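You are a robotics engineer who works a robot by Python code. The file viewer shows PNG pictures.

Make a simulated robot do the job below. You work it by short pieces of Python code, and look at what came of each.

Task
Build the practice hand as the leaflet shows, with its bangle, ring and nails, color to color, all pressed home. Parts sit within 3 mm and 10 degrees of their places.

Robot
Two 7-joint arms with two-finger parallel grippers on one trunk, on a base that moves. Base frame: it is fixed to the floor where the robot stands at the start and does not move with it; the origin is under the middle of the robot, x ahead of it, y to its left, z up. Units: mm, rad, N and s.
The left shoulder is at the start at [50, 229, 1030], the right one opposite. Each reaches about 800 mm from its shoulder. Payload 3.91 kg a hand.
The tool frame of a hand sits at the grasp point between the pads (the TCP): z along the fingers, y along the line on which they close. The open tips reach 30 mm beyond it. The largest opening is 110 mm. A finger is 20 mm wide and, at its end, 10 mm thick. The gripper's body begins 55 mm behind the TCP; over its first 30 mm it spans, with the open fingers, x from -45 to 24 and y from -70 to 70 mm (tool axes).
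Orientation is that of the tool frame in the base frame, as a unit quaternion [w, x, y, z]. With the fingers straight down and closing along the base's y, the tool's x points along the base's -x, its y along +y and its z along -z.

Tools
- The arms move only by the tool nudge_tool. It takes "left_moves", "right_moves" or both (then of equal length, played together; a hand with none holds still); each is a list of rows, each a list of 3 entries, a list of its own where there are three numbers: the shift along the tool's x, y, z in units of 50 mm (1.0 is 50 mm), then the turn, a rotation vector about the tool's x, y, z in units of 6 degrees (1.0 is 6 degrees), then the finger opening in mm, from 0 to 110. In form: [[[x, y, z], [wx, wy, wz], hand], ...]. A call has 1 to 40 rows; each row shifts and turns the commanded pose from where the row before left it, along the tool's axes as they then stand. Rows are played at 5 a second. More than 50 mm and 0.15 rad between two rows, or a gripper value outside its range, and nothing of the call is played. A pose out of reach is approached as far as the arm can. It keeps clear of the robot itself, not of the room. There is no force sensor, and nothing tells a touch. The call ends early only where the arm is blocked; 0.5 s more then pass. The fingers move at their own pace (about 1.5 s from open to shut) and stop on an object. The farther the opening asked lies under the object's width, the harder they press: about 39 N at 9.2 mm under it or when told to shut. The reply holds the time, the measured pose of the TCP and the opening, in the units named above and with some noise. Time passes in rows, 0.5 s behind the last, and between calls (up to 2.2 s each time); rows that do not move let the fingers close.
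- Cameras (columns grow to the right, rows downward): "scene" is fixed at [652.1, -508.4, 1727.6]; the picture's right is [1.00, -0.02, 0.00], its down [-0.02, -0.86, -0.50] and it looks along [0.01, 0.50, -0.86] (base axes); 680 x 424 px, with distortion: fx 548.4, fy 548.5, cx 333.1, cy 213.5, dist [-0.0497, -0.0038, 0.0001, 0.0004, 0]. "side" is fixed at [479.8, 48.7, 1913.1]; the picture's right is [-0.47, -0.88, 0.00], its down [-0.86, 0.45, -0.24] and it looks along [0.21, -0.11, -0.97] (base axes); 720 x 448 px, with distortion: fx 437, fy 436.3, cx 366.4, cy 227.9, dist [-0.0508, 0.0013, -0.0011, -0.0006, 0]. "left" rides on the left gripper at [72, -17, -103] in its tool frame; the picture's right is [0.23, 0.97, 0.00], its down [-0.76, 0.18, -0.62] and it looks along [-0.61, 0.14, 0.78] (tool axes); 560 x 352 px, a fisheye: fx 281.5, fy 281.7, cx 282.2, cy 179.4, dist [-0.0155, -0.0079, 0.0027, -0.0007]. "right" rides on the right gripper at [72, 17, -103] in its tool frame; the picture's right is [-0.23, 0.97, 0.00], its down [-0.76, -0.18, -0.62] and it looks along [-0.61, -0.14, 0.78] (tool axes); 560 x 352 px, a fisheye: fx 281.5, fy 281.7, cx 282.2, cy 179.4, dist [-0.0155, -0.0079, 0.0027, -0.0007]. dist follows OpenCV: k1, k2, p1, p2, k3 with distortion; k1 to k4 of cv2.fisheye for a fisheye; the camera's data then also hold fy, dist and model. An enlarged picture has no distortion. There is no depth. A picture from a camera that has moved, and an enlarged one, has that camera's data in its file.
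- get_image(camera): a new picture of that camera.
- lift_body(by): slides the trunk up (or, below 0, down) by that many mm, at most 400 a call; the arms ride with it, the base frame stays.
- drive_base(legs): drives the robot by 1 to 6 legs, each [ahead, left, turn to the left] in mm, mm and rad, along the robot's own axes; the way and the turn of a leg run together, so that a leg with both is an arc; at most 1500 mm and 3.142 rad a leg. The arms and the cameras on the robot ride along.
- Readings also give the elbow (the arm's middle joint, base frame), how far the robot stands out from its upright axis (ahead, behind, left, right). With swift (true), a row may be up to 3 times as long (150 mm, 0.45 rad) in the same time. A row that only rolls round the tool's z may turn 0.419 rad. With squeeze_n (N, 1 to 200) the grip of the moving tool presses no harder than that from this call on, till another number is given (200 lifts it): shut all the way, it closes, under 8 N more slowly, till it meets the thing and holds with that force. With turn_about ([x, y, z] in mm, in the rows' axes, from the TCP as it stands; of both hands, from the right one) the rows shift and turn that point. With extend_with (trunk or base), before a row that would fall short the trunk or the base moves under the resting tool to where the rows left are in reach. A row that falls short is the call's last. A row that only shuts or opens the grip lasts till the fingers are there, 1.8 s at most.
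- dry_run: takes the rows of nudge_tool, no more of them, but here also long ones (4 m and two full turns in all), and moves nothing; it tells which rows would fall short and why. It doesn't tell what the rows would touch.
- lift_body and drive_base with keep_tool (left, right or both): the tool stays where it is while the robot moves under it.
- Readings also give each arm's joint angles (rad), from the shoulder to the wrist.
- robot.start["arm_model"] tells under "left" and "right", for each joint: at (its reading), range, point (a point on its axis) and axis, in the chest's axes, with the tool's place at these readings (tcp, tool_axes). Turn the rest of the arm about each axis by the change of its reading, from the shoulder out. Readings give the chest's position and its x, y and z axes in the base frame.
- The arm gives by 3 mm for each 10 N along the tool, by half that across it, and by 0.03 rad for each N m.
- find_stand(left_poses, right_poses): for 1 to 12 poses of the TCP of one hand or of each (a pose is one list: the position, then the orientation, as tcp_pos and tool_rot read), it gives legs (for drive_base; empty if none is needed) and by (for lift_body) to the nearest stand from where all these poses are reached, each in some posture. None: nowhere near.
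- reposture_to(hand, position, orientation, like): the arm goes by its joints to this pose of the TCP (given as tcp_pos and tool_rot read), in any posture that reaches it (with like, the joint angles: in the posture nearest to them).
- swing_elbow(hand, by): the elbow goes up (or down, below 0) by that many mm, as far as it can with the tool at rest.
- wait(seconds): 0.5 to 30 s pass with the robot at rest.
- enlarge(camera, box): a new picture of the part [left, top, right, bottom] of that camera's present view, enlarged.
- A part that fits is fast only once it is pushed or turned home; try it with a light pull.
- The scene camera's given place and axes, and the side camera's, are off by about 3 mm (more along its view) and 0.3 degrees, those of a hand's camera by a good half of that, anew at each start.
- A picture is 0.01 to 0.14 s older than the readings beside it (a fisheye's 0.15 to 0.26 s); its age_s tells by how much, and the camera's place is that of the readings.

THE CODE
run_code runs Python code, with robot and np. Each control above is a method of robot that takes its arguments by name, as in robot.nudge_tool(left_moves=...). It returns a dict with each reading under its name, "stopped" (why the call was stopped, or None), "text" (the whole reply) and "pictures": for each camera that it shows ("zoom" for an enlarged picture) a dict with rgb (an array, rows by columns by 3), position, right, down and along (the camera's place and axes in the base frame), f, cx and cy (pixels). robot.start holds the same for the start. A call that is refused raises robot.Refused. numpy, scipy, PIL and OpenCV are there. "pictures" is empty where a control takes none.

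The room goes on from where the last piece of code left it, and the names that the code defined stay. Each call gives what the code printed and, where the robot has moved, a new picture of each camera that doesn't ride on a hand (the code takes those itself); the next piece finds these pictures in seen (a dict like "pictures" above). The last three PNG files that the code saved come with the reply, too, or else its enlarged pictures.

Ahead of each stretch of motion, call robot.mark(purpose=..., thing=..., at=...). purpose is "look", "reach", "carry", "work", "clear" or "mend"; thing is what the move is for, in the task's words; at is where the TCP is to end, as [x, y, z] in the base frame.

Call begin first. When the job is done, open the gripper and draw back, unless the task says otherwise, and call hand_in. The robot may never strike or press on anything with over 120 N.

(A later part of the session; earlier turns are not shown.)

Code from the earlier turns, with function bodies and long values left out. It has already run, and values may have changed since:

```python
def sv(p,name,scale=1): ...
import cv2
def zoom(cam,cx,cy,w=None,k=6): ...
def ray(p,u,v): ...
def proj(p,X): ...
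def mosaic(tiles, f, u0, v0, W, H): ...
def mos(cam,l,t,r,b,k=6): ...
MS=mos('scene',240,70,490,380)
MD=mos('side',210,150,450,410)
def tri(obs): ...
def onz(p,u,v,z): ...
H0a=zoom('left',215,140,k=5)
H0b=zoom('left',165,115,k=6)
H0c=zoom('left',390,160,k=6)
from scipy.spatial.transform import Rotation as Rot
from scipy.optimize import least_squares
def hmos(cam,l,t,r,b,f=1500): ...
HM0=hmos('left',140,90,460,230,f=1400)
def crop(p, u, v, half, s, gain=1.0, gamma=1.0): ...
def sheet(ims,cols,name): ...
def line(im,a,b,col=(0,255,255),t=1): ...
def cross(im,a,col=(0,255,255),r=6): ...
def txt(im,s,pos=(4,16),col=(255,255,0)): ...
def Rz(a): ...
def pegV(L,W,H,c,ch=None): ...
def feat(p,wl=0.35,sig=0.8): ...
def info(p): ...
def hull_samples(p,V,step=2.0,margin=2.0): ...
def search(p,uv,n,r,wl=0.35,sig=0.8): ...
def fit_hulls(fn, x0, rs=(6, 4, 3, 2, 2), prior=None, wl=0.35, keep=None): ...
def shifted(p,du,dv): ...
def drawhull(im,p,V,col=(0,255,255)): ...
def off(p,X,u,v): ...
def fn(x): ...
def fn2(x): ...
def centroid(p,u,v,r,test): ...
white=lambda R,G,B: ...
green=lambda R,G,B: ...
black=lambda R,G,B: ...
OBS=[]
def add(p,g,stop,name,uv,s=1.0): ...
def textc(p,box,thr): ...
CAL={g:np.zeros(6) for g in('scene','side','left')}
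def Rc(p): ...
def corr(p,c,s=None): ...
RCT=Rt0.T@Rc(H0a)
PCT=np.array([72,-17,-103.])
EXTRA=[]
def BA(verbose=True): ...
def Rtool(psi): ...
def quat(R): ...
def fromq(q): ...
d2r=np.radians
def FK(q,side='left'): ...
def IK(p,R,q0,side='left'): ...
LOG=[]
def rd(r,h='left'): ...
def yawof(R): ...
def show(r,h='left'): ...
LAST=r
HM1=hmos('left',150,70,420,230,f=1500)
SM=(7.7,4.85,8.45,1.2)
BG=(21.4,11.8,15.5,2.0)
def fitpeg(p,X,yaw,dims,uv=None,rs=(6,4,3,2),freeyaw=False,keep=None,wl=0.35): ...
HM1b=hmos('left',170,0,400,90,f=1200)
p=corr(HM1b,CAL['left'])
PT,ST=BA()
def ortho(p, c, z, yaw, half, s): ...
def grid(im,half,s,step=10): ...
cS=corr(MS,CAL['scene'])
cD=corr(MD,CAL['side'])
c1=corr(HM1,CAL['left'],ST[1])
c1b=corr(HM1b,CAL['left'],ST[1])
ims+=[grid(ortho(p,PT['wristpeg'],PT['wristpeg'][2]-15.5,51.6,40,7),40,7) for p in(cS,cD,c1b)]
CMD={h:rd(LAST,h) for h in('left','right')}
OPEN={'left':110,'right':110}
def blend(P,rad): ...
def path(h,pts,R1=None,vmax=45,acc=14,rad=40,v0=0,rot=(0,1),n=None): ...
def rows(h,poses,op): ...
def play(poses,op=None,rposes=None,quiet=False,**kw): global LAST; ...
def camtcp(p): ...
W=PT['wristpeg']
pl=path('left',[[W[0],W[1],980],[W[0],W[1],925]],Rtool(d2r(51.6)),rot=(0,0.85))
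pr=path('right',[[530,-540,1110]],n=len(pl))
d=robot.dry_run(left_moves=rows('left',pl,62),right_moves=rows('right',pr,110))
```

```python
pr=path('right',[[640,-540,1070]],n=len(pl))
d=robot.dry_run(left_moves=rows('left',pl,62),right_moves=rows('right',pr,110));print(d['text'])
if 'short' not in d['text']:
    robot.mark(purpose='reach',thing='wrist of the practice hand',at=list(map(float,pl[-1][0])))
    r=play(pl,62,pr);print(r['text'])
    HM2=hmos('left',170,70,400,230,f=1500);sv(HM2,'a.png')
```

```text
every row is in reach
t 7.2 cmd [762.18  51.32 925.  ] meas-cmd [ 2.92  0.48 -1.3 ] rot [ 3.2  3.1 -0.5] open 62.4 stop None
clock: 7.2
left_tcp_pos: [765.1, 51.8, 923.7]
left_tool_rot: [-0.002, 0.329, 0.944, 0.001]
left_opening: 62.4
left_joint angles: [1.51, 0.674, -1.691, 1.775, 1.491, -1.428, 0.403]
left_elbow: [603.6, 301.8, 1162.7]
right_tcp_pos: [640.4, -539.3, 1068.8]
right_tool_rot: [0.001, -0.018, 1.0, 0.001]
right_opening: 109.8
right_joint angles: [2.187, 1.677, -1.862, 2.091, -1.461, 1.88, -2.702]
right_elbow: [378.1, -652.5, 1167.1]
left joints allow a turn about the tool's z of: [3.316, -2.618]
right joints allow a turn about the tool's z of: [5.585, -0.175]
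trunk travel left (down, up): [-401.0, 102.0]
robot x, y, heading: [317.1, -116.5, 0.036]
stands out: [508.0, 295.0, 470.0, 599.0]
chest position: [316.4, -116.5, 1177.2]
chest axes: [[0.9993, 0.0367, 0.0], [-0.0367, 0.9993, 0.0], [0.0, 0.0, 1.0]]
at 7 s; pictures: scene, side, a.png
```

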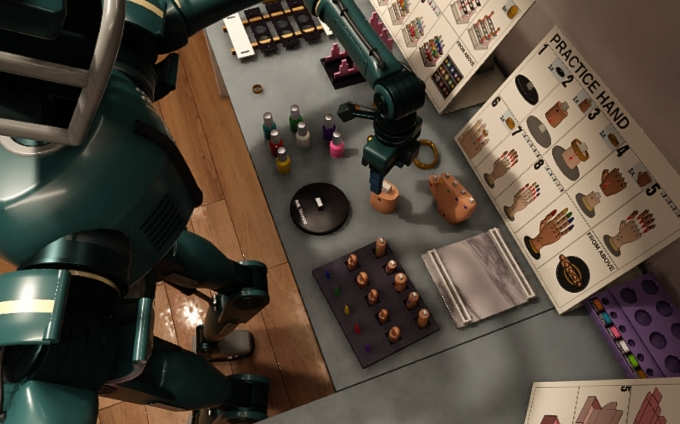

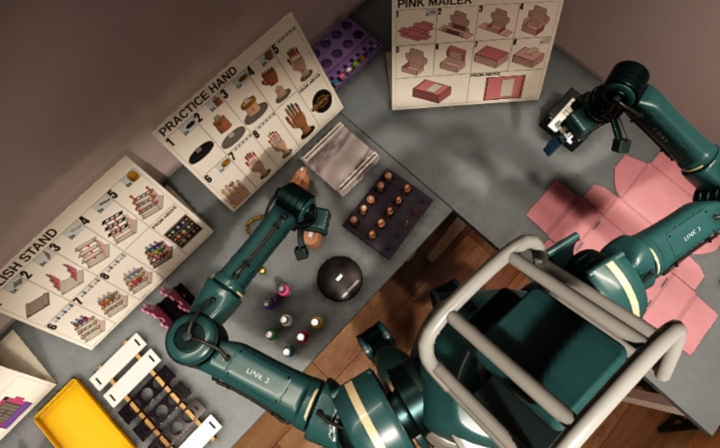

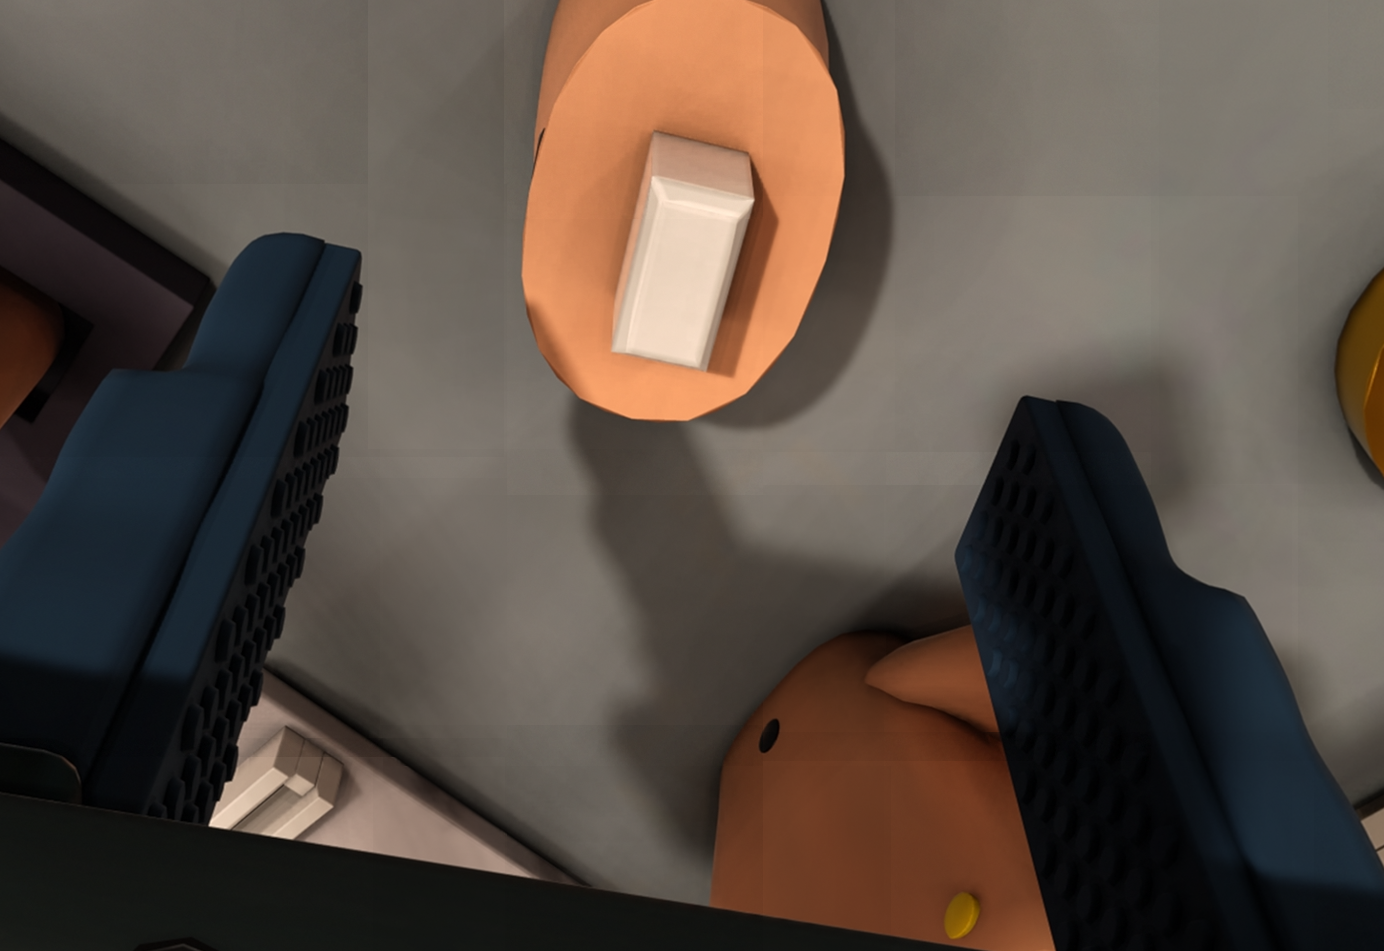

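```python
print(camtcp(HM2)[0])
HM2=hmos('left',150,30,410,230,f=1500);print(camtcp(HM2)[0],1e3*Rot.from_matrix(camtcp(HM2)[1]@CMD['left'][1].T).as_rotvec())
def toolpic(p,c=None):
    # the hand camera's picture in tool coordinates
    c=CAL['left'] if c is None else c
    R=RCT@Rot.from_rotvec(c[3:]*1e-3).as_matrix();q=dict(p);q.update(position=PCT+RCT@c[:3],right=R[:,0],down=R[:,1],along=R[:,2]);return q
ims=[];FC=[]
for p,op,lst in((H0b,109.9,[(1,-1),(-1,-1)]),(H0c,109.9,[(1,1),(-1,1)]),(HM2,62.4,[(1,-1),(-1,-1),(1,1),(-1,1)])):
    for sx,sy in lst:
        uv=np.round(proj(toolpic(p),[10*sx,sy*op/2,30]));FC.append((p,op,sx,sy,uv))
        q=crop(p,*uv,50,4,gain=2.5,gamma=0.8);im=grid(q['rgb'],50,4);txt(im,str((op,sx,sy,uv)));ims.append(im)
sheet(ims,4,'a.png')
S2=zoom('scene',385,180);sv(crop(S2,340,212,(200,200),3,gain=1.3),'b.png')
```

```text
[764.507  52.043 924.571]
[764.507  52.043 924.571] [ 3.432 -1.17  -3.15 ]
at 7 s; pictures: a.png, b.png
```

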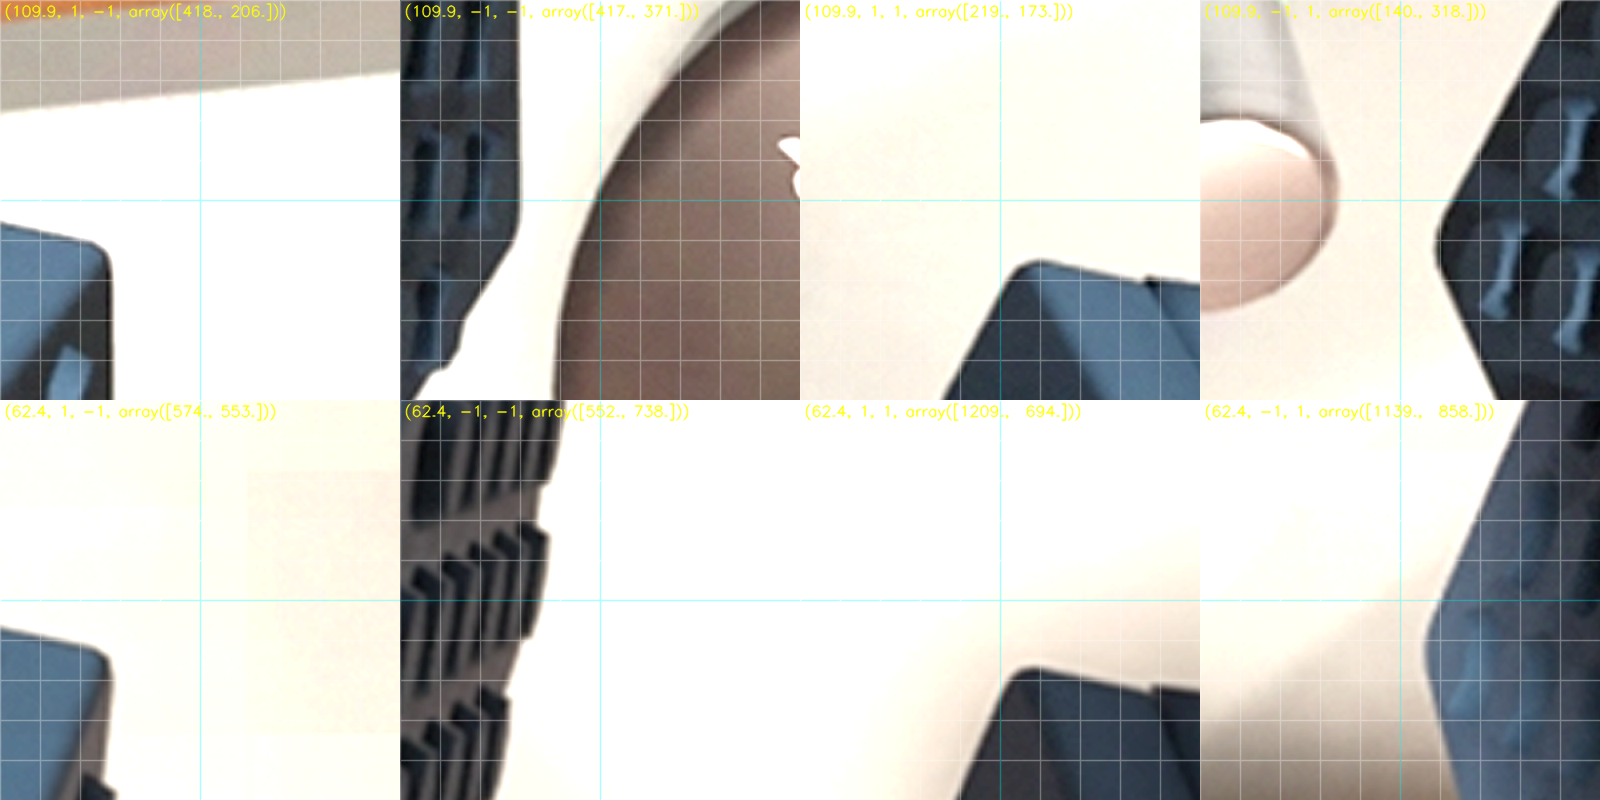

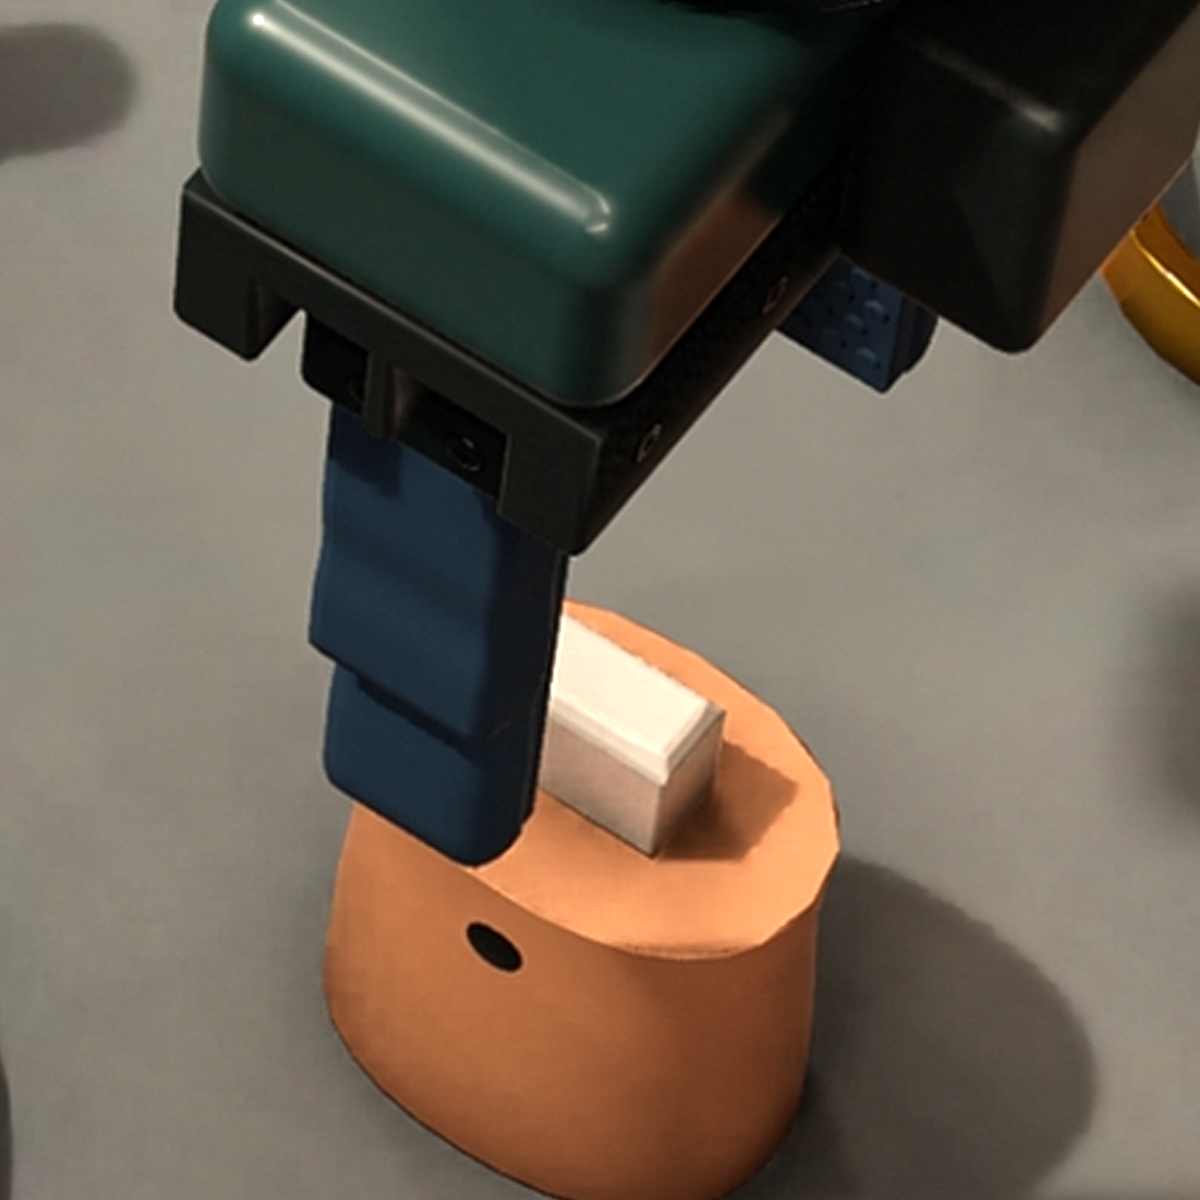

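```python
tl=d2r(38.54);rt=np.array([17,72,0.])/np.hypot(17,72);hz=np.array([-72,17,0.])/np.hypot(17,72)
alg=hz*np.sin(tl)+np.array([0,0,np.cos(tl)]);RCT=np.array([rt,np.cross(alg,rt),alg]).T
STOP={};PAIR=[]
def mkstop(i,r,p):
    a,Ra=rd(r);b,Rb=camtcp(p);PAIR.append(np.concatenate([Ra.T@(b-a),1e3*Rot.from_matrix(Ra.T@Rb).as_rotvec()]))
    STOP[i]=((a+b)/2,Rot.from_matrix([Ra,Rb]).mean().as_matrix());return STOP[i]
mkstop(0,robot.start,H0a);mkstop(1,{'left_tcp_pos':[779.1,7.5,1227.8],'left_tool_rot':[0,-0.018,1,0.001]},HM1);mkstop(2,LAST,HM2)
print(np.array(PAIR))
def lite(p): return {k:p[k] for k in('position','right','down','along','f','cx','cy')}
def pert(pose,s): return pose[0]+s[:3],Rot.from_rotvec(s[3:]*1e-3).as_matrix()@pose[1]
def handpic(p,pose,c=None):
    c=CAL['left'] if c is None else c
    R=pose[1]@RCT@Rot.from_rotvec(c[3:]*1e-3).as_matrix();q=dict(p);q.update(position=pose[0]+pose[1]@(PCT+RCT@c[:3]),right=R[:,0],down=R[:,1],along=R[:,2]);return q
FOBS=[(H0b,109.9,1,-1,(395.75,217.75)),(H0b,109.9,-1,-1,(397.25,378)),(H0c,109.9,1,1,(225.25,187.25)),(H0c,109.9,-1,1,(147.75,329.5)),(HM2,62.4,1,-1,(552.75,566)),(HM2,62.4,1,1,(1213.5,710)),(HM2,62.4,-1,1,(1144.5,870.75))]
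FSC=[(S2,'scene',2,62.4,-1,1,(434.7,143))]
FP=np.array([10,1,30.])
def BA(verbose=True):
    global FP
    names=sorted({o[3] for o in OBS});stops=sorted({o[2] for o in OBS if o[2] is not None}|{o[2] for o in FSC})
    X0=[PT[n] if n in PT else tri([(o[0],*o[4]) for o in OBS if o[3]==n])[0] for n in names]
    x0=np.concatenate([CAL['scene'],CAL['side'],CAL['left'],np.zeros(6*len(stops)),np.ravel(X0),FP])
    ni={n:i for i,n in enumerate(names)};si={s:i for i,s in enumerate(stops)};gi={'scene':0,'side':1,'left':2}
    ns=18+6*len(stops)
    def res(x):
        o=[x[:18]/np.array([2.5,2.5,4,4.5,4.5,4.5]*2+[1.5,1.5,2,2.7,2.7,2.7]),x[18:ns]/np.tile([.3,.3,.3,1.4,1.4,1.4],len(stops))]
        X=x[ns:-3].reshape(-1,3);cache={};fp=x[-3:]
        SP={s:pert(STOP[s],x[18+6*i:24+6*i]) for s,i in si.items()}
        for p,g,s,n,uv,sg in OBS:
            if id(p) not in cache: cache[id(p)]=handpic(lite(p),SP[s],x[12:18]) if g=='left' else corr(lite(p),x[6*gi[g]:6*gi[g]+6])
            o.append((proj(cache[id(p)],X[ni[n]])-uv)/sg)
        for p,op,sx,sy,uv in FOBS: o.append((proj(toolpic(lite(p),x[12:18]),[sx*fp[0],sy*(op/2+fp[1]),fp[2]])-uv)/1.2)
        for p,g,s,op,sx,sy,uv in FSC: o.append((proj(corr(lite(p),x[6*gi[g]:6*gi[g]+6]),SP[s][0]+SP[s][1]@[sx*fp[0],sy*(op/2+fp[1]),fp[2]])-uv)/1.2)
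        o.append((fp-[10,1,30])/[.7,1,.7])
        for e in EXTRA: o.append(np.atleast_1d(e({n:X[i] for n,i in ni.items()},x)))
        return np.concatenate(o)
    s=least_squares(res,x0,loss='soft_l1',f_scale=2);x=s.x;FP=x[-3:]
    for g,i in gi.items(): CAL[g]=x[6*i:6*i+6]
    P={n:x[ns+3*i:ns+3*i+3] for n,i in ni.items()};ST={k:pert(STOP[k],x[18+6*i:24+6*i]) for k,i in si.items()}
    if verbose:
        sd=np.sqrt(np.diag(np.linalg.inv(s.jac.T@s.jac)))
        for g,i in gi.items(): print(g,CAL[g],'+-',sd[6*i:6*i+6])
        print({k:np.round(x[18+6*i:24+6*i],1) for k,i in si.items()},'finger',FP,'sd pt',sd[ns:ns+3])
        r=s.fun[ns:ns+2*len(OBS)].reshape(-1,2)
        print('rms',np.sqrt((r**2).mean()),[(o[1],o[2],o[3],np.round(e,1)) for o,e in zip(OBS,r) if np.abs(e).max()>2])
        print('finger res',np.round(s.fun[ns+2*len(OBS):][:2*len(FOBS)+2*len(FSC)],1))
    return P,ST
sv(HM2,'b.png')
q=handpic(HM2,STOP[2]);print(proj(q,PT['wristpeg']))
uv,y,e,im=fitpeg(q,PT['wristpeg'],51.6,BG,(685+190,283+308),rs=(15,10,6,4,3),freeyaw=True);print(uv,y,e);sheet([im],1,'a.png');
```

```text
[[ 0.64  -0.93   0.113  0.904 -0.031  1.276]
 [ 0.427  0.056 -0.645  2.377 -0.674  2.86 ]
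 [ 0.595 -0.363 -0.855 -1.948 -3.25   3.921]]
[858.402 614.356]
[870.587 599.482] 53.311944711764895 1.5936080573847442
at 7 s; pictures: b.png, a.png
```

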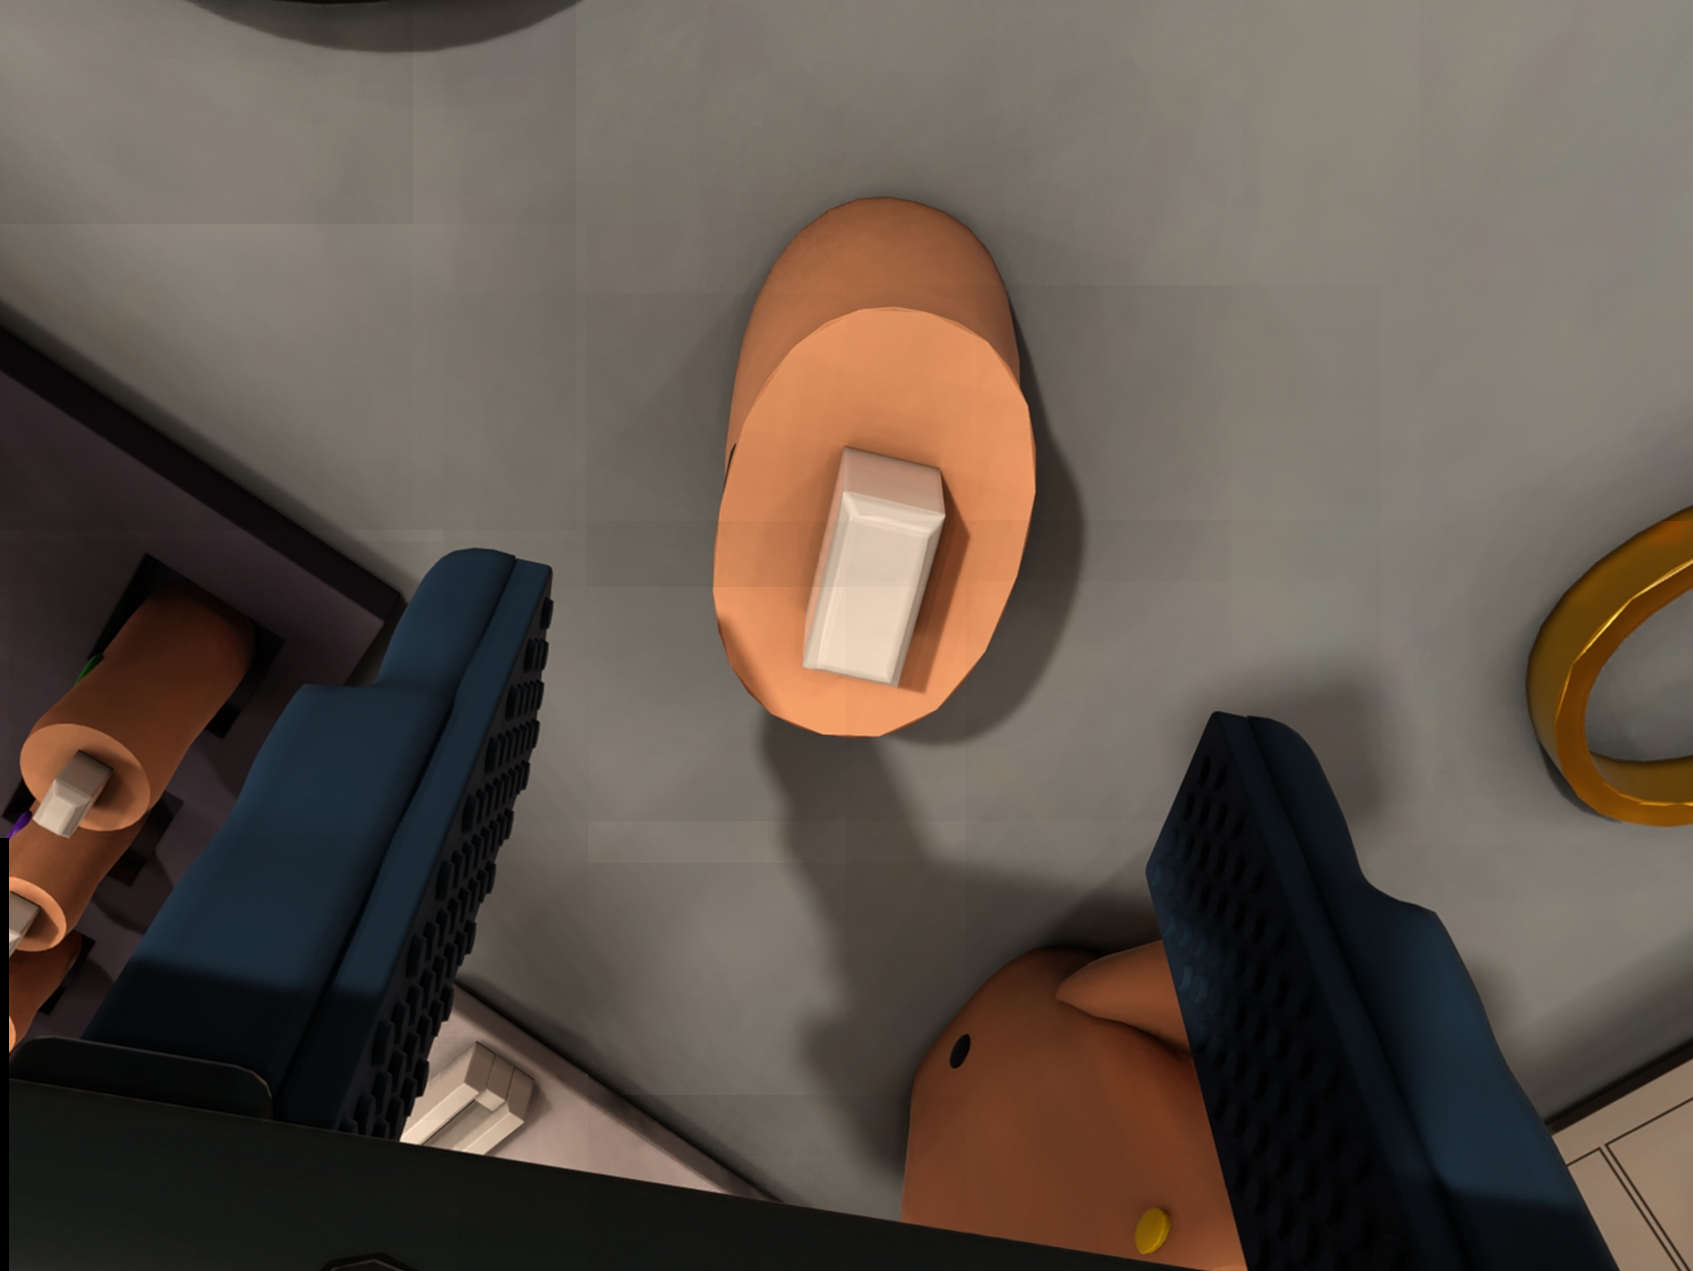

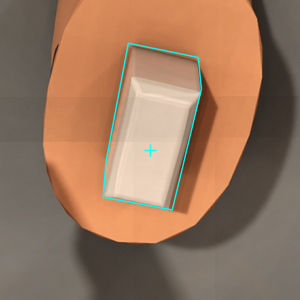

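```python
RAW={}
def mkstop(i,r,p):
    a,Ra=rd(r);b,Rb=camtcp(p);RAW[i]=(a,Ra,b,Rb);return restop(i)
def CO(): return np.mean([np.concatenate([Ra.T@(b-a),1e3*Rot.from_matrix(Ra.T@Rb).as_rotvec()]) for a,Ra,b,Rb in RAW.values()],0)*len(RAW)/(len(RAW)+1.5)
def restop(i):
    a,Ra,b,Rb=RAW[i];c=CO();Rb=Rb@Rot.from_rotvec(-c[3:]*1e-3).as_matrix();b=b-Ra@c[:3]
    STOP[i]=((a+b)/2,Rot.from_matrix([Ra,Rb]).mean().as_matrix());return STOP[i]
mkstop(0,robot.start,H0a);mkstop(1,{'left_tcp_pos':[779.1,7.5,1227.8],'left_tool_rot':[0,-0.018,1,0.001]},HM1);mkstop(2,LAST,HM2)
for i in RAW: restop(i)
add(HM2,'left',2,'wristpeg',uv,1.0)
uv,y,e,im=fitpeg(q,PT['Lg'],25,SM,(58,812),rs=(8,6,4,3));add(HM2,'left',2,'Lg',uv,1.5);ims=[im]
yellow=lambda R,G,B:(G>0.66*R)&(B<0.35*G)
for p,g,s,uv,r_ in((MS,'scene',None,(1224,870),16),(MD,'side',None,(574,265),13),(HM1,'left',1,(771,121),14),(HM2,'left',2,(960,1050),24)): c=centroid(p,*uv,r_,lambda R,G,B:R<55);print(c);add(p,g,s,'pdot',c[0],1.2)
PT,ST=BA()
for _ in range(2):
    q=handpic(HM2,ST[2])
    for k,y0,dm in (('wristpeg',51.6,BG),('Lg',25,SM)):
        i=[j for j,o in enumerate(OBS) if o[2]==2 and o[3]==k][0]
        uv,y,e,im=fitpeg(q,PT[k],y0,dm,OBS[i][4],rs=(5,4,3),freeyaw=True);print(k,uv,y,e);OBS[i]=OBS[i][:4]+(uv,OBS[i][5]);ims.append(im)
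    PT,ST=BA(verbose=_)
for k in('wristpeg','basepeg','text','pix','t2','leafc'): print(k,PT[k])
print(ST[2][0],yawof(ST[2][1]),ST[2][1][:,2]);sheet(ims,5,'a.png');
```

```text
(array([1223.811,  869.811]), np.int64(164))
(array([574.178, 265.333]), np.int64(45))
(array([771.011, 121.264]), np.int64(87))
(array([ 956.132, 1047.213]), np.int64(568))
scene [ 0.971 -1.34  -4.374  0.688 -0.358  2.031] +- [1.759 1.976 1.711 1.925 1.755 1.574]
side [-0.588  1.709  2.597  1.141  1.066 -0.448] +- [1.968 2.129 1.657 1.965 1.846 1.308]
left [-0.672 -1.164  2.811 -3.706  0.562 -0.154] +- [0.267 0.502 0.701 1.975 1.592 0.993]
{0: array([-0.5,  0.2, -0.1,  2.5,  3.7,  0.2]), 1: array([ 0.6, -0.3, -0.6, -3.3, -2.8,  0.4]), 2: array([-0. ,  0. ,  0.8, -0.1, -1.6, -0. ])} finger [ 9.675  0.766 29.695] sd pt [0.516 0.563 1.111]
rms 0.6286939033013861 [('scene', None, 'text', array([ 0.6, -2. ])), ('side', None, 'text', array([ 1.7, -3.2])), ('left', 0, 'text', array([ 0.6, -2. ])), ('left', 2, 'Lg', array([-2.1, -0.5])), ('left', 2, 'pdot', array([2.2, 1.3]))]
finger res [ 0.1 -0.7 -0.4  0.5 -0.2  0.4 -0.2 -0.1  0.3  0.  -0.2  0.   0.1 -0.8  2.4 -1. ]
wristpeg [871.09  600.301] 52.0355282505033 0.9936716989406922
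Lg [ 56.983 814.565] 25.53676828531934 1.0293764803695153
wristpeg [871.092 600.335] 52.063883959983556 0.9887142866444906
Lg [ 57.001 814.574] 25.597172028084522 1.052185534147098
scene [ 0.942 -1.241 -4.458  0.798 -0.264  2.047] +- [1.757 1.97  1.714 1.919 1.754 1.576]
side [-0.556  1.677  2.532  1.154  0.994 -0.35 ] +- [1.967 2.124 1.66  1.961 1.845 1.31 ]
left [-0.67  -1.196  2.78  -3.951  0.556 -0.206] +- [0.267 0.504 0.7   1.999 1.597 0.994]
{0: array([-0.5,  0.2, -0.1,  2.6,  3.8,  0.2]), 1: array([ 0.6, -0.3, -0.6, -3.3, -2.8,  0.3]), 2: array([-0. ,  0. ,  0.8, -0.2, -1.6,  0.2])} finger [ 9.678  0.773 29.693] sd pt [0.515 0.563 1.113]
rms 0.6306363151466426 [('scene', None, 'text', array([ 0.6, -2. ])), ('side', None, 'text', array([ 1.7, -3.2])), ('left', 0, 'text', array([ 0.6, -2. ])), ('left', 2, 'Lg', array([-2. , -0.3])), ('scene', None, 'pdot', array([-0.5,  2. ])), ('left', 1, 'pdot', array([ 0., -2.])), ('left', 2, 'pdot', array([2.3, 1.4]))]
finger res [ 0.1 -0.7 -0.4  0.5 -0.2  0.4 -0.2 -0.1  0.3  0.  -0.2  0.1  0.1 -0.8  2.1 -1. ]
wristpeg [764.099  52.728 868.349]
basepeg [637.944  40.584 831.547]
text [603.334  26.562 813.061]
pix [875.994  55.68  896.81 ]
t2 [759.455 -27.892 808.63 ]
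leafc [926.595 209.165 805.178]
[764.962  51.855 924.798] 51.5193378995658 [ 0.     0.003 -1.   ]
at 7 s; pictures: a.png
```

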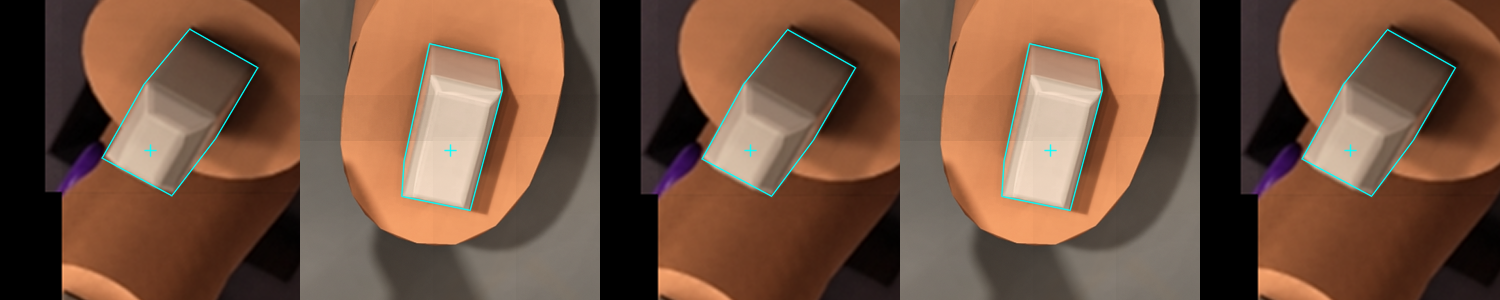

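```python
CMD['left']=ST[2]
W=PT['wristpeg'];G=np.array([W[0],W[1],856.])
robot.mark(purpose='reach',thing='wrist of the practice hand',at=list(map(float,G)))
pl=path('left',[G+[0,0,35],G],Rtool(d2r(51.8)),vmax=25,acc=8,rad=10)
r=play(pl+[pl[-1]],[52]*len(pl)+[0])
def hz(k=3.2,c=(272,160)): return zoom('left',*c,k=k)
def hpic(l=200,t=60,r=350,b=225,f=1700): return hmos('left',l,t,r,b,f=f)
HM3=hpic(170,70,400,230,1500);mkstop(3,r,HM3);print(STOP[3][0],yawof(STOP[3][1]),STOP[3][1][:,2]);sv(HM3,'a.png')
```

```text
t 9.2 cmd [764.1   52.73 856.  ] meas-cmd [-1.6  -0.33  0.2 ] rot [-5.   3.9  4.9] open 36.8 stop None
[762.407  52.159 856.024] 52.05615135070104 [-0.004 -0.005 -1.   ]
at 9 s; pictures: scene, side, a.png
```

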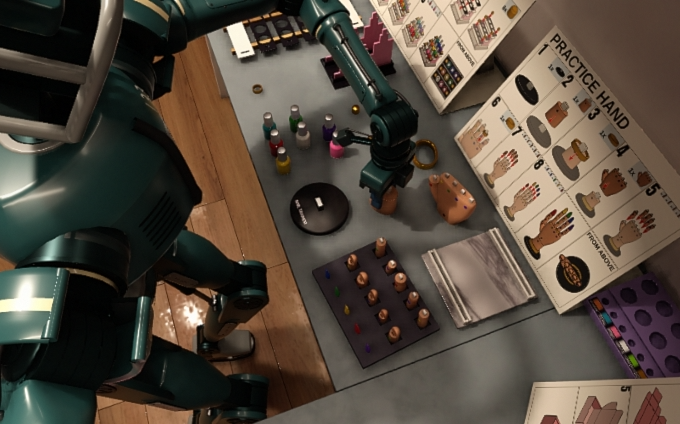

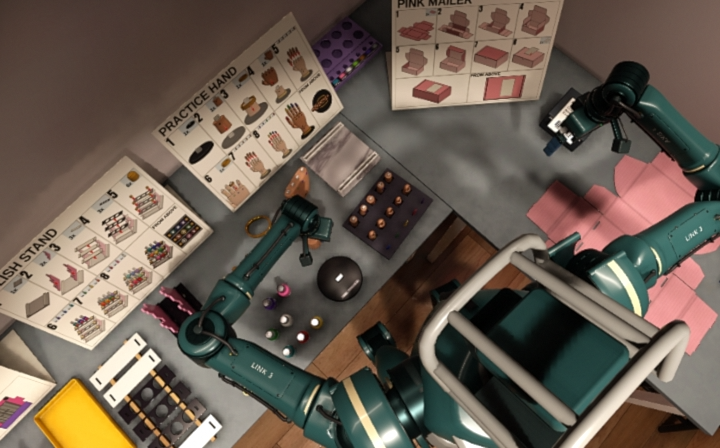

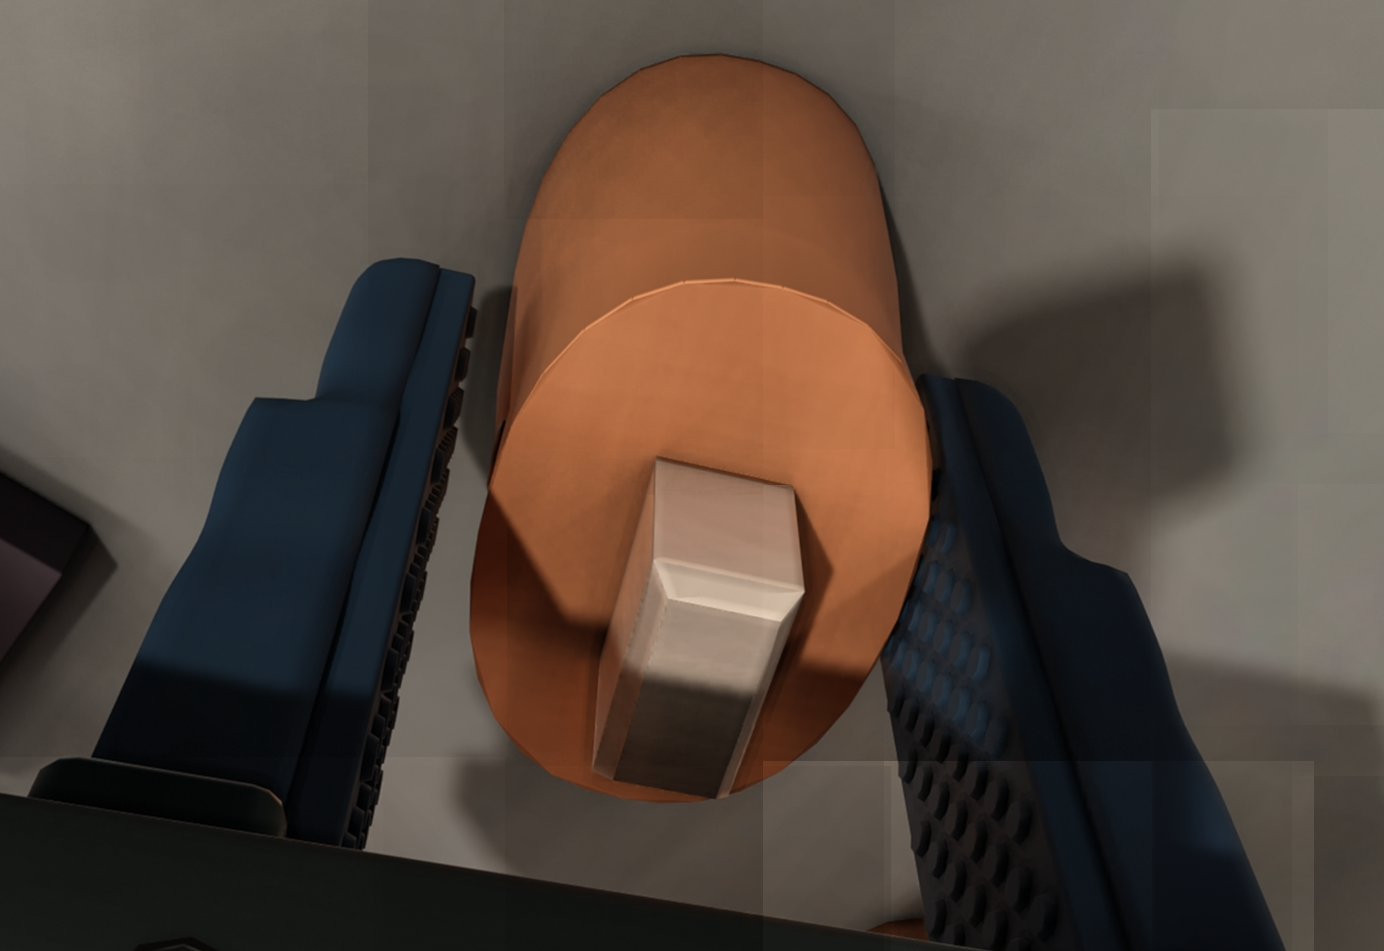

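```python
old=HM3
HM3=hpic(170,70,400,230,1500);print(camtcp(old)[0],camtcp(HM3)[0],old['age_s'],HM3['age_s']);sv(HM3,'a.png')
print(LAST['text'])
```

```text
[761.815  51.823 856.079] [761.815  51.823 856.079] 0.246 0.246
clock: 9.2
left_tcp_pos: [762.5, 52.4, 856.2]
left_tool_rot: [-0.001, 0.325, 0.946, -0.003]
left_opening: 36.8
left_joint angles: [1.381, 0.646, -1.749, 1.705, 1.379, -1.302, 0.398]
left_elbow: [606.1, 293.9, 1129.8]
right_tcp_pos: [640.3, -539.2, 1068.9]
right_tool_rot: [0.001, -0.018, 1.0, 0.001]
right_opening: 109.8
right_joint angles: [2.182, 1.681, -1.869, 2.094, -1.468, 1.871, -2.702]
right_elbow: [374.5, -653.2, 1167.5]
left joints allow a turn about the tool's z of: [3.316, -2.618]
trunk travel left (down, up): [-401.0, 102.0]
robot x, y, heading: [317.1, -116.5, 0.036]
stands out: [507.0, 295.0, 466.0, 599.0]
chest position: [316.0, -115.9, 1181.1]
chest axes: [[0.9993, 0.0367, 0.0], [-0.0367, 0.9993, 0.0], [0.0, 0.0, 1.0]]
at 9 s; pictures: a.png
```

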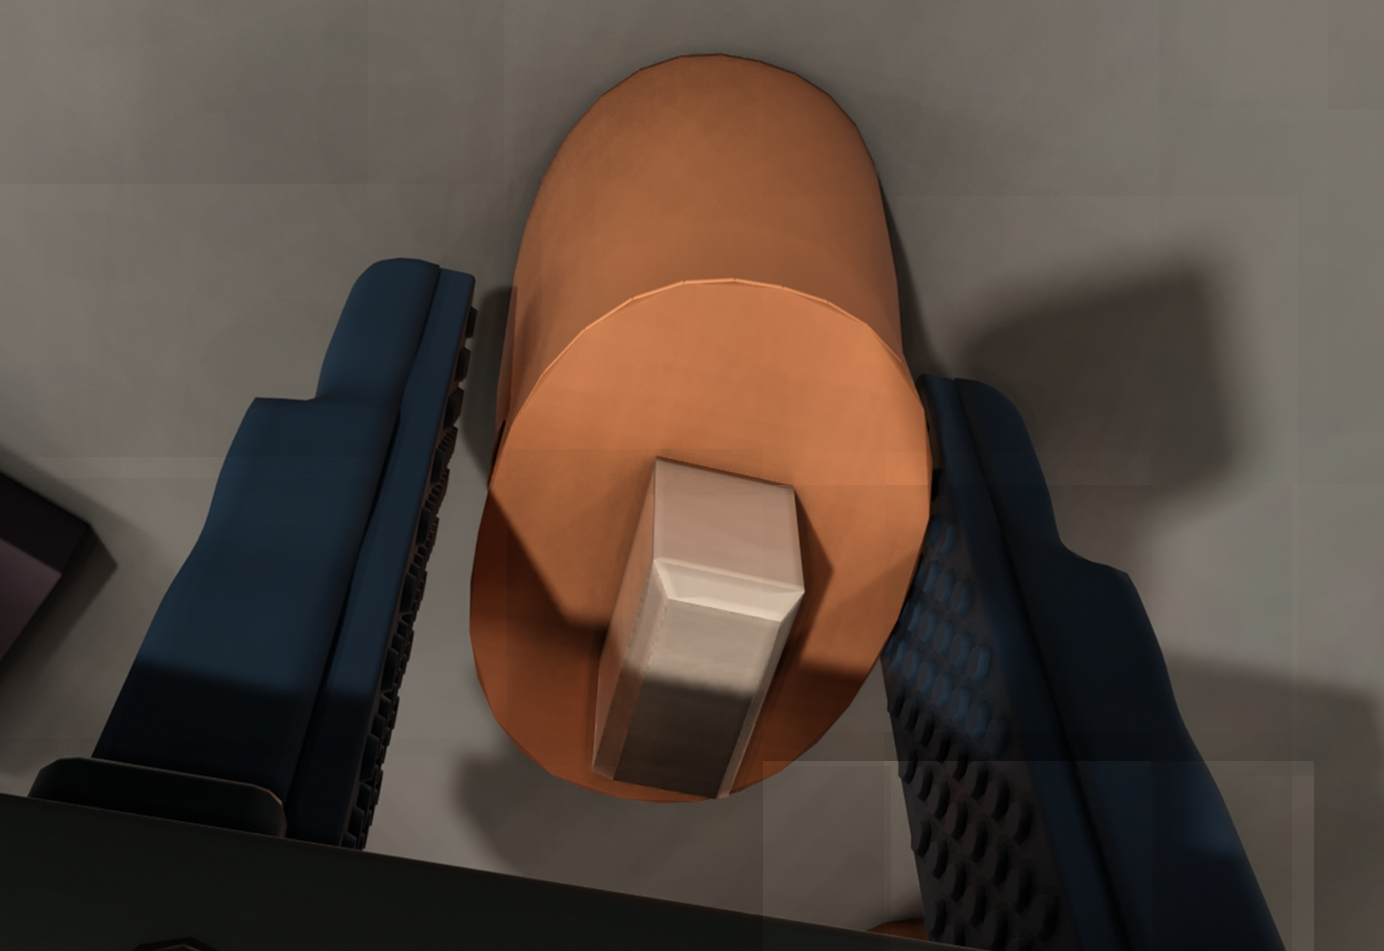

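```python
def rows(h,poses,op):
    p,R=CMD[h];out=[];op=[op]*len(poses) if np.isscalar(op) else op
    for (p1,R1),o in zip(poses,op):
        out.append([[float(x) for x in np.round(R.T@(p1-p)/50,6)+0.0],[float(x) for x in np.round(Rot.from_matrix(R.T@R1).as_rotvec()/d2r(6),6)+0.0],float(o)]);p,R=p1,R1
    return out
SSIG={1:[1.5,1.5,.7,3,3,3],2:[1,1,3,4,4,4]}
def BA(verbose=True):
    global FP
    names=sorted({o[3] for o in OBS});stops=sorted({o[2] for o in OBS if o[2] is not None}|{o[2] for o in FSC})
    X0=[PT[n] if n in PT else tri([(o[0],*o[4]) for o in OBS if o[3]==n])[0] for n in names]
    x0=np.concatenate([CAL['scene'],CAL['side'],CAL['left'],np.zeros(6*len(stops)),np.ravel(X0),FP])
    ni={n:i for i,n in enumerate(names)};si={s:i for i,s in enumerate(stops)};gi={'scene':0,'side':1,'left':2}
    ns=18+6*len(stops);ssg=np.concatenate([SSIG.get(s,[.3,.3,.3,1.4,1.4,1.4]) for s in stops])
    def res(x):
        o=[x[:18]/np.array([2.5,2.5,4,4.5,4.5,4.5]*2+[1.5,1.5,2,2.7,2.7,2.7]),x[18:ns]/ssg]
        X=x[ns:-3].reshape(-1,3);cache={};fp=x[-3:]
        SP={s:pert(STOP[s],x[18+6*i:24+6*i]) for s,i in si.items()}
        for p,g,s,n,uv,sg in OBS:
            if id(p) not in cache: cache[id(p)]=handpic(lite(p),SP[s],x[12:18]) if g=='left' else corr(lite(p),x[6*gi[g]:6*gi[g]+6])
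            o.append((proj(cache[id(p)],X[ni[n]])-uv)/sg)
        for p,op,sx,sy,uv in FOBS: o.append((proj(toolpic(lite(p),x[12:18]),[sx*fp[0],sy*(op/2+fp[1]),fp[2]])-uv)/1.2)
        for p,g,s,op,sx,sy,uv in FSC: o.append((proj(corr(lite(p),x[6*gi[g]:6*gi[g]+6]),SP[s][0]+SP[s][1]@[sx*fp[0],sy*(op/2+fp[1]),fp[2]])-uv)/1.5)
        o.append((fp-[10,1,30])/[.7,1,.7])
        for e in EXTRA: o.append(np.atleast_1d(e({n:X[i] for n,i in ni.items()},x)))
        return np.concatenate(o)
    s=least_squares(res,x0,loss='soft_l1',f_scale=2);x=s.x;FP=x[-3:]
    for g,i in gi.items(): CAL[g]=x[6*i:6*i+6]
    P={n:x[ns+3*i:ns+3*i+3] for n,i in ni.items()};ST={k:pert(STOP[k],x[18+6*i:24+6*i]) for k,i in si.items()}
    if verbose:
        sd=np.sqrt(np.diag(np.linalg.inv(s.jac.T@s.jac)))
        for g,i in gi.items(): print(g,CAL[g],'+-',sd[6*i:6*i+6])
        print({k:np.round(x[18+6*i:24+6*i],1).tolist() for k,i in si.items()},'finger',FP,'sd pt',sd[ns:ns+3])
        r=s.fun[ns:ns+2*len(OBS)].reshape(-1,2)
        print('rms',np.sqrt((r**2).mean()),[(o[1],o[2],o[3],np.round(e,1).tolist()) for o,e in zip(OBS,r) if np.abs(e).max()>2])
        print('finger res',np.round(s.fun[ns+2*len(OBS):][:2*len(FOBS)+2*len(FSC)],1))
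    return P,ST
# free 3D fit of the peg in the close view (its size gives the depth)
def fit3(pics,X,yaw,dims,rs=(10,6,4,3),sig=(5,5,5,0.05),keep=None,wl=0.35):
    x0=np.array([*X,d2r(yaw)])
    fn=lambda x:[(p,pegV(*dims)@Rz(x[3]).T+x[:3]) for p in pics]
    x,e=fit_hulls(fn,x0,rs=rs,prior=lambda x:(x-x0)/np.array(sig),keep=keep,wl=wl)
    ims=[]
    for p,V in fn(x):
        half=np.ptp(proj(p,V),axis=0).max()*0.8;c=crop(p,*proj(p,V).mean(0),half,200/half);im=c['rgb'].copy();drawhull(im,c,V);cross(im,proj(c,x[:3]));ims.append(im)
    return x[:3],np.degrees(x[3]),e,ims
q=handpic(HM3,STOP[3]);print(proj(q,PT['wristpeg']))
uv,y,e,im=fitpeg(q,PT['wristpeg'],51.8,BG,(697,695),rs=(20,15,10,6,4),freeyaw=True);print(uv,y,e)
X,y,e,ims=fit3([q],onz(q,*uv,PT['wristpeg'][2]),51.8,BG);print(X,y,e);sheet(ims+[im],2,'a.png')
add(HM3,'left',3,'wristpeg',proj(q,X),1.5);add(HM3,'left',3,'t2',(91,525),3)
PT,ST=BA()
for k in('wristpeg','basepeg','text','pix','t2','leafc'): print(k,PT[k])
```

```text
[695.791 700.821]
[693.473 696.861] 51.87477669401654 0.6174018329037197
[763.806  52.651 868.144] 51.85672944027146 0.8416660477982403
scene [ 0.972 -1.33  -3.642  0.846 -0.589  2.135] +- [1.838 2.023 2.056 1.955 1.794 1.75 ]
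side [ 0.284  0.549  3.314 -0.146  0.301 -0.122] +- [1.989 2.045 1.921 1.896 1.856 1.559]
left [-1.064 -0.567  2.629  0.274  2.955  0.92 ] +- [0.278 0.476 0.7   1.721 1.663 1.015]
{0: [-0.2, 0.1, -0.1, 2.1, 1.8, 0.0], 1: [2.8, -1.0, -1.2, -2.5, -1.0, 0.2], 2: [-0.8, -0.1, 2.3, 1.0, -5.3, 0.5], 3: [0.2, -0.1, 0.2, -0.8, -0.2, 0.4]} finger [ 9.684  0.872 29.748] sd pt [0.782 0.799 1.242]
rms 0.6630912196317901 [('side', None, 'text', [1.5, -2.7]), ('left', 0, 't2', [3.6, -2.9]), ('left', 3, 't2', [-0.6, 2.6])]
finger res [ 0.3 -0.6 -0.5  0.7 -0.6  0.3 -0.4 -0.1  0.1  0.  -0.   0.   0.4 -0.7  1.5 -2.5]
wristpeg [763.746  52.579 868.845]
basepeg [637.662  40.641 831.658]
text [603.027  26.727 812.903]
pix [875.482  55.516 897.126]
t2 [759.447 -26.4   803.038]
leafc [925.906 209.117 805.121]
at 9 s; pictures: a.png
```

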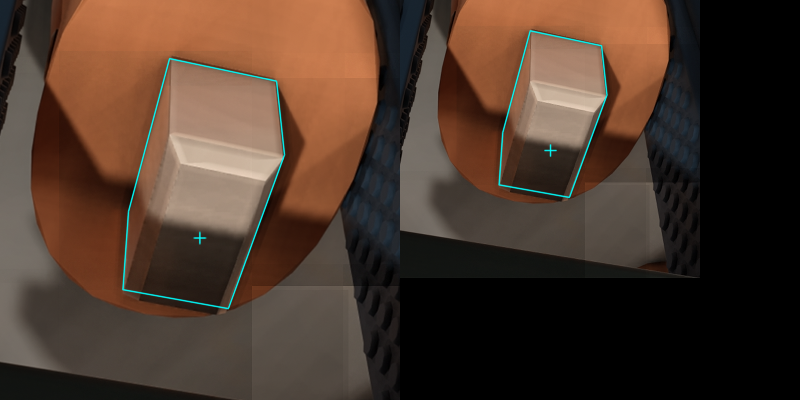

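```python
OBS=[o for o in OBS if o[3] not in('t2','t1','t4','text')]
PT,ST=BA(False)
q=handpic(HM3,ST[3])
pts={'top':[(668,599,1,-1),(782,621,1,1),(722,797,-1,1),(614,779,-1,-1)],'sh':[(654,560,1,-1),(804,590,1,1),(592,769,-1,-1)],'b':[(657,458,1,-1),(793,487,1,1)]}
def rr(x):
    L,W,H,c,ch=x[:5];o=[]
    for k,l in pts.items():
        for u,v,sy,sx in l:
            P=np.array({'top':[sx*(W/2-c),sy*(L/2-c),0],'sh':[sx*W/2,sy*L/2,-ch],'b':[sx*W/2,sy*L/2,-H]}[k])
            o.append(proj(q,Rz(x[8])@P+x[5:8])-[u,v])
    o.append([(L-21.4)/.05,(W-11.8)/.1]);return np.concatenate(o)
s=least_squares(rr,[21.4,11.8,15.5,2,2,*PT['wristpeg'],d2r(51.8)]);print(s.x,np.degrees(s.x[8]),s.fun)
def ell(a,b,z,n=48,e=2.0):
    t=np.arange(n)*2*np.pi/n;c,s_=np.cos(t),np.sin(t)
    return np.stack([b*np.sign(c)*np.abs(c)**(2/e),a*np.sign(s_)*np.abs(s_)**(2/e),0*t+z],-1)
cS=corr(MS,CAL['scene']);cD=corr(MD,CAL['side']);c1=handpic(HM1,ST[1]);c1b=handpic(HM1b,ST[1]);c0=handpic(HM0,ST[0]);c0a=handpic(H0a,ST[0])
def drawpoly(im,p,V,col=(0,255,255),closed=True):
    uv=proj(p,V)
    for a,b in zip(uv,np.roll(uv,-1,0)if closed else uv[1:]): line(im,a,b,col)
def view(p,V,size=500,m=0.65,gain=1.0,gamma=1.0):
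    uv=proj(p,V);half=np.ptp(uv,axis=0).max()*m;return crop(p,*(uv.min(0)+uv.max(0))/2,half,size/2/half,gain,gamma)
W=PT['wristpeg'];ims=[]
for p in(cS,cD,q):
    Vs=[ell(26.75,18.4,-15.5)@Rz(d2r(51.8)).T+W,ell(28,20,-15.5-54)@Rz(d2r(51.8)).T+W]
    c=view(p,np.vstack(Vs),600,0.6);im=c['rgb'].copy()
    for V in Vs: drawpoly(im,c,V)
    ims.append(im)
B=PT['basepeg']
for p in(cS,cD,c0a):
    Vs=[ell(57.5,57.5,-18)+B,ell(57.5,57.5,-32)+B]
    c=view(p,np.vstack(Vs),600,0.55,gain=1.6,gamma=0.6);im=c['rgb'].copy()
    for V in Vs: drawpoly(im,c,V)
    drawhull(im,c,pegV(*BG)@Rz(d2r(18.5)).T+B)
    ims.append(im)
sheet(ims,3,'a.png');print(W,B)
```

```text
[ 21.413  11.702  17.011   1.455   2.399 764.904  52.244 868.043   0.905] 51.86437461636834 [-0.643 -0.404  0.776  0.321 -2.299  0.445  0.31  -0.362 -1.025  0.154  1.175  0.648  2.358 -0.751 -1.359 -0.082  0.737 -0.035  0.267 -0.978]
[764.061  52.483 868.32 ] [637.935  40.31  831.646]
at 9 s; pictures: a.png
```

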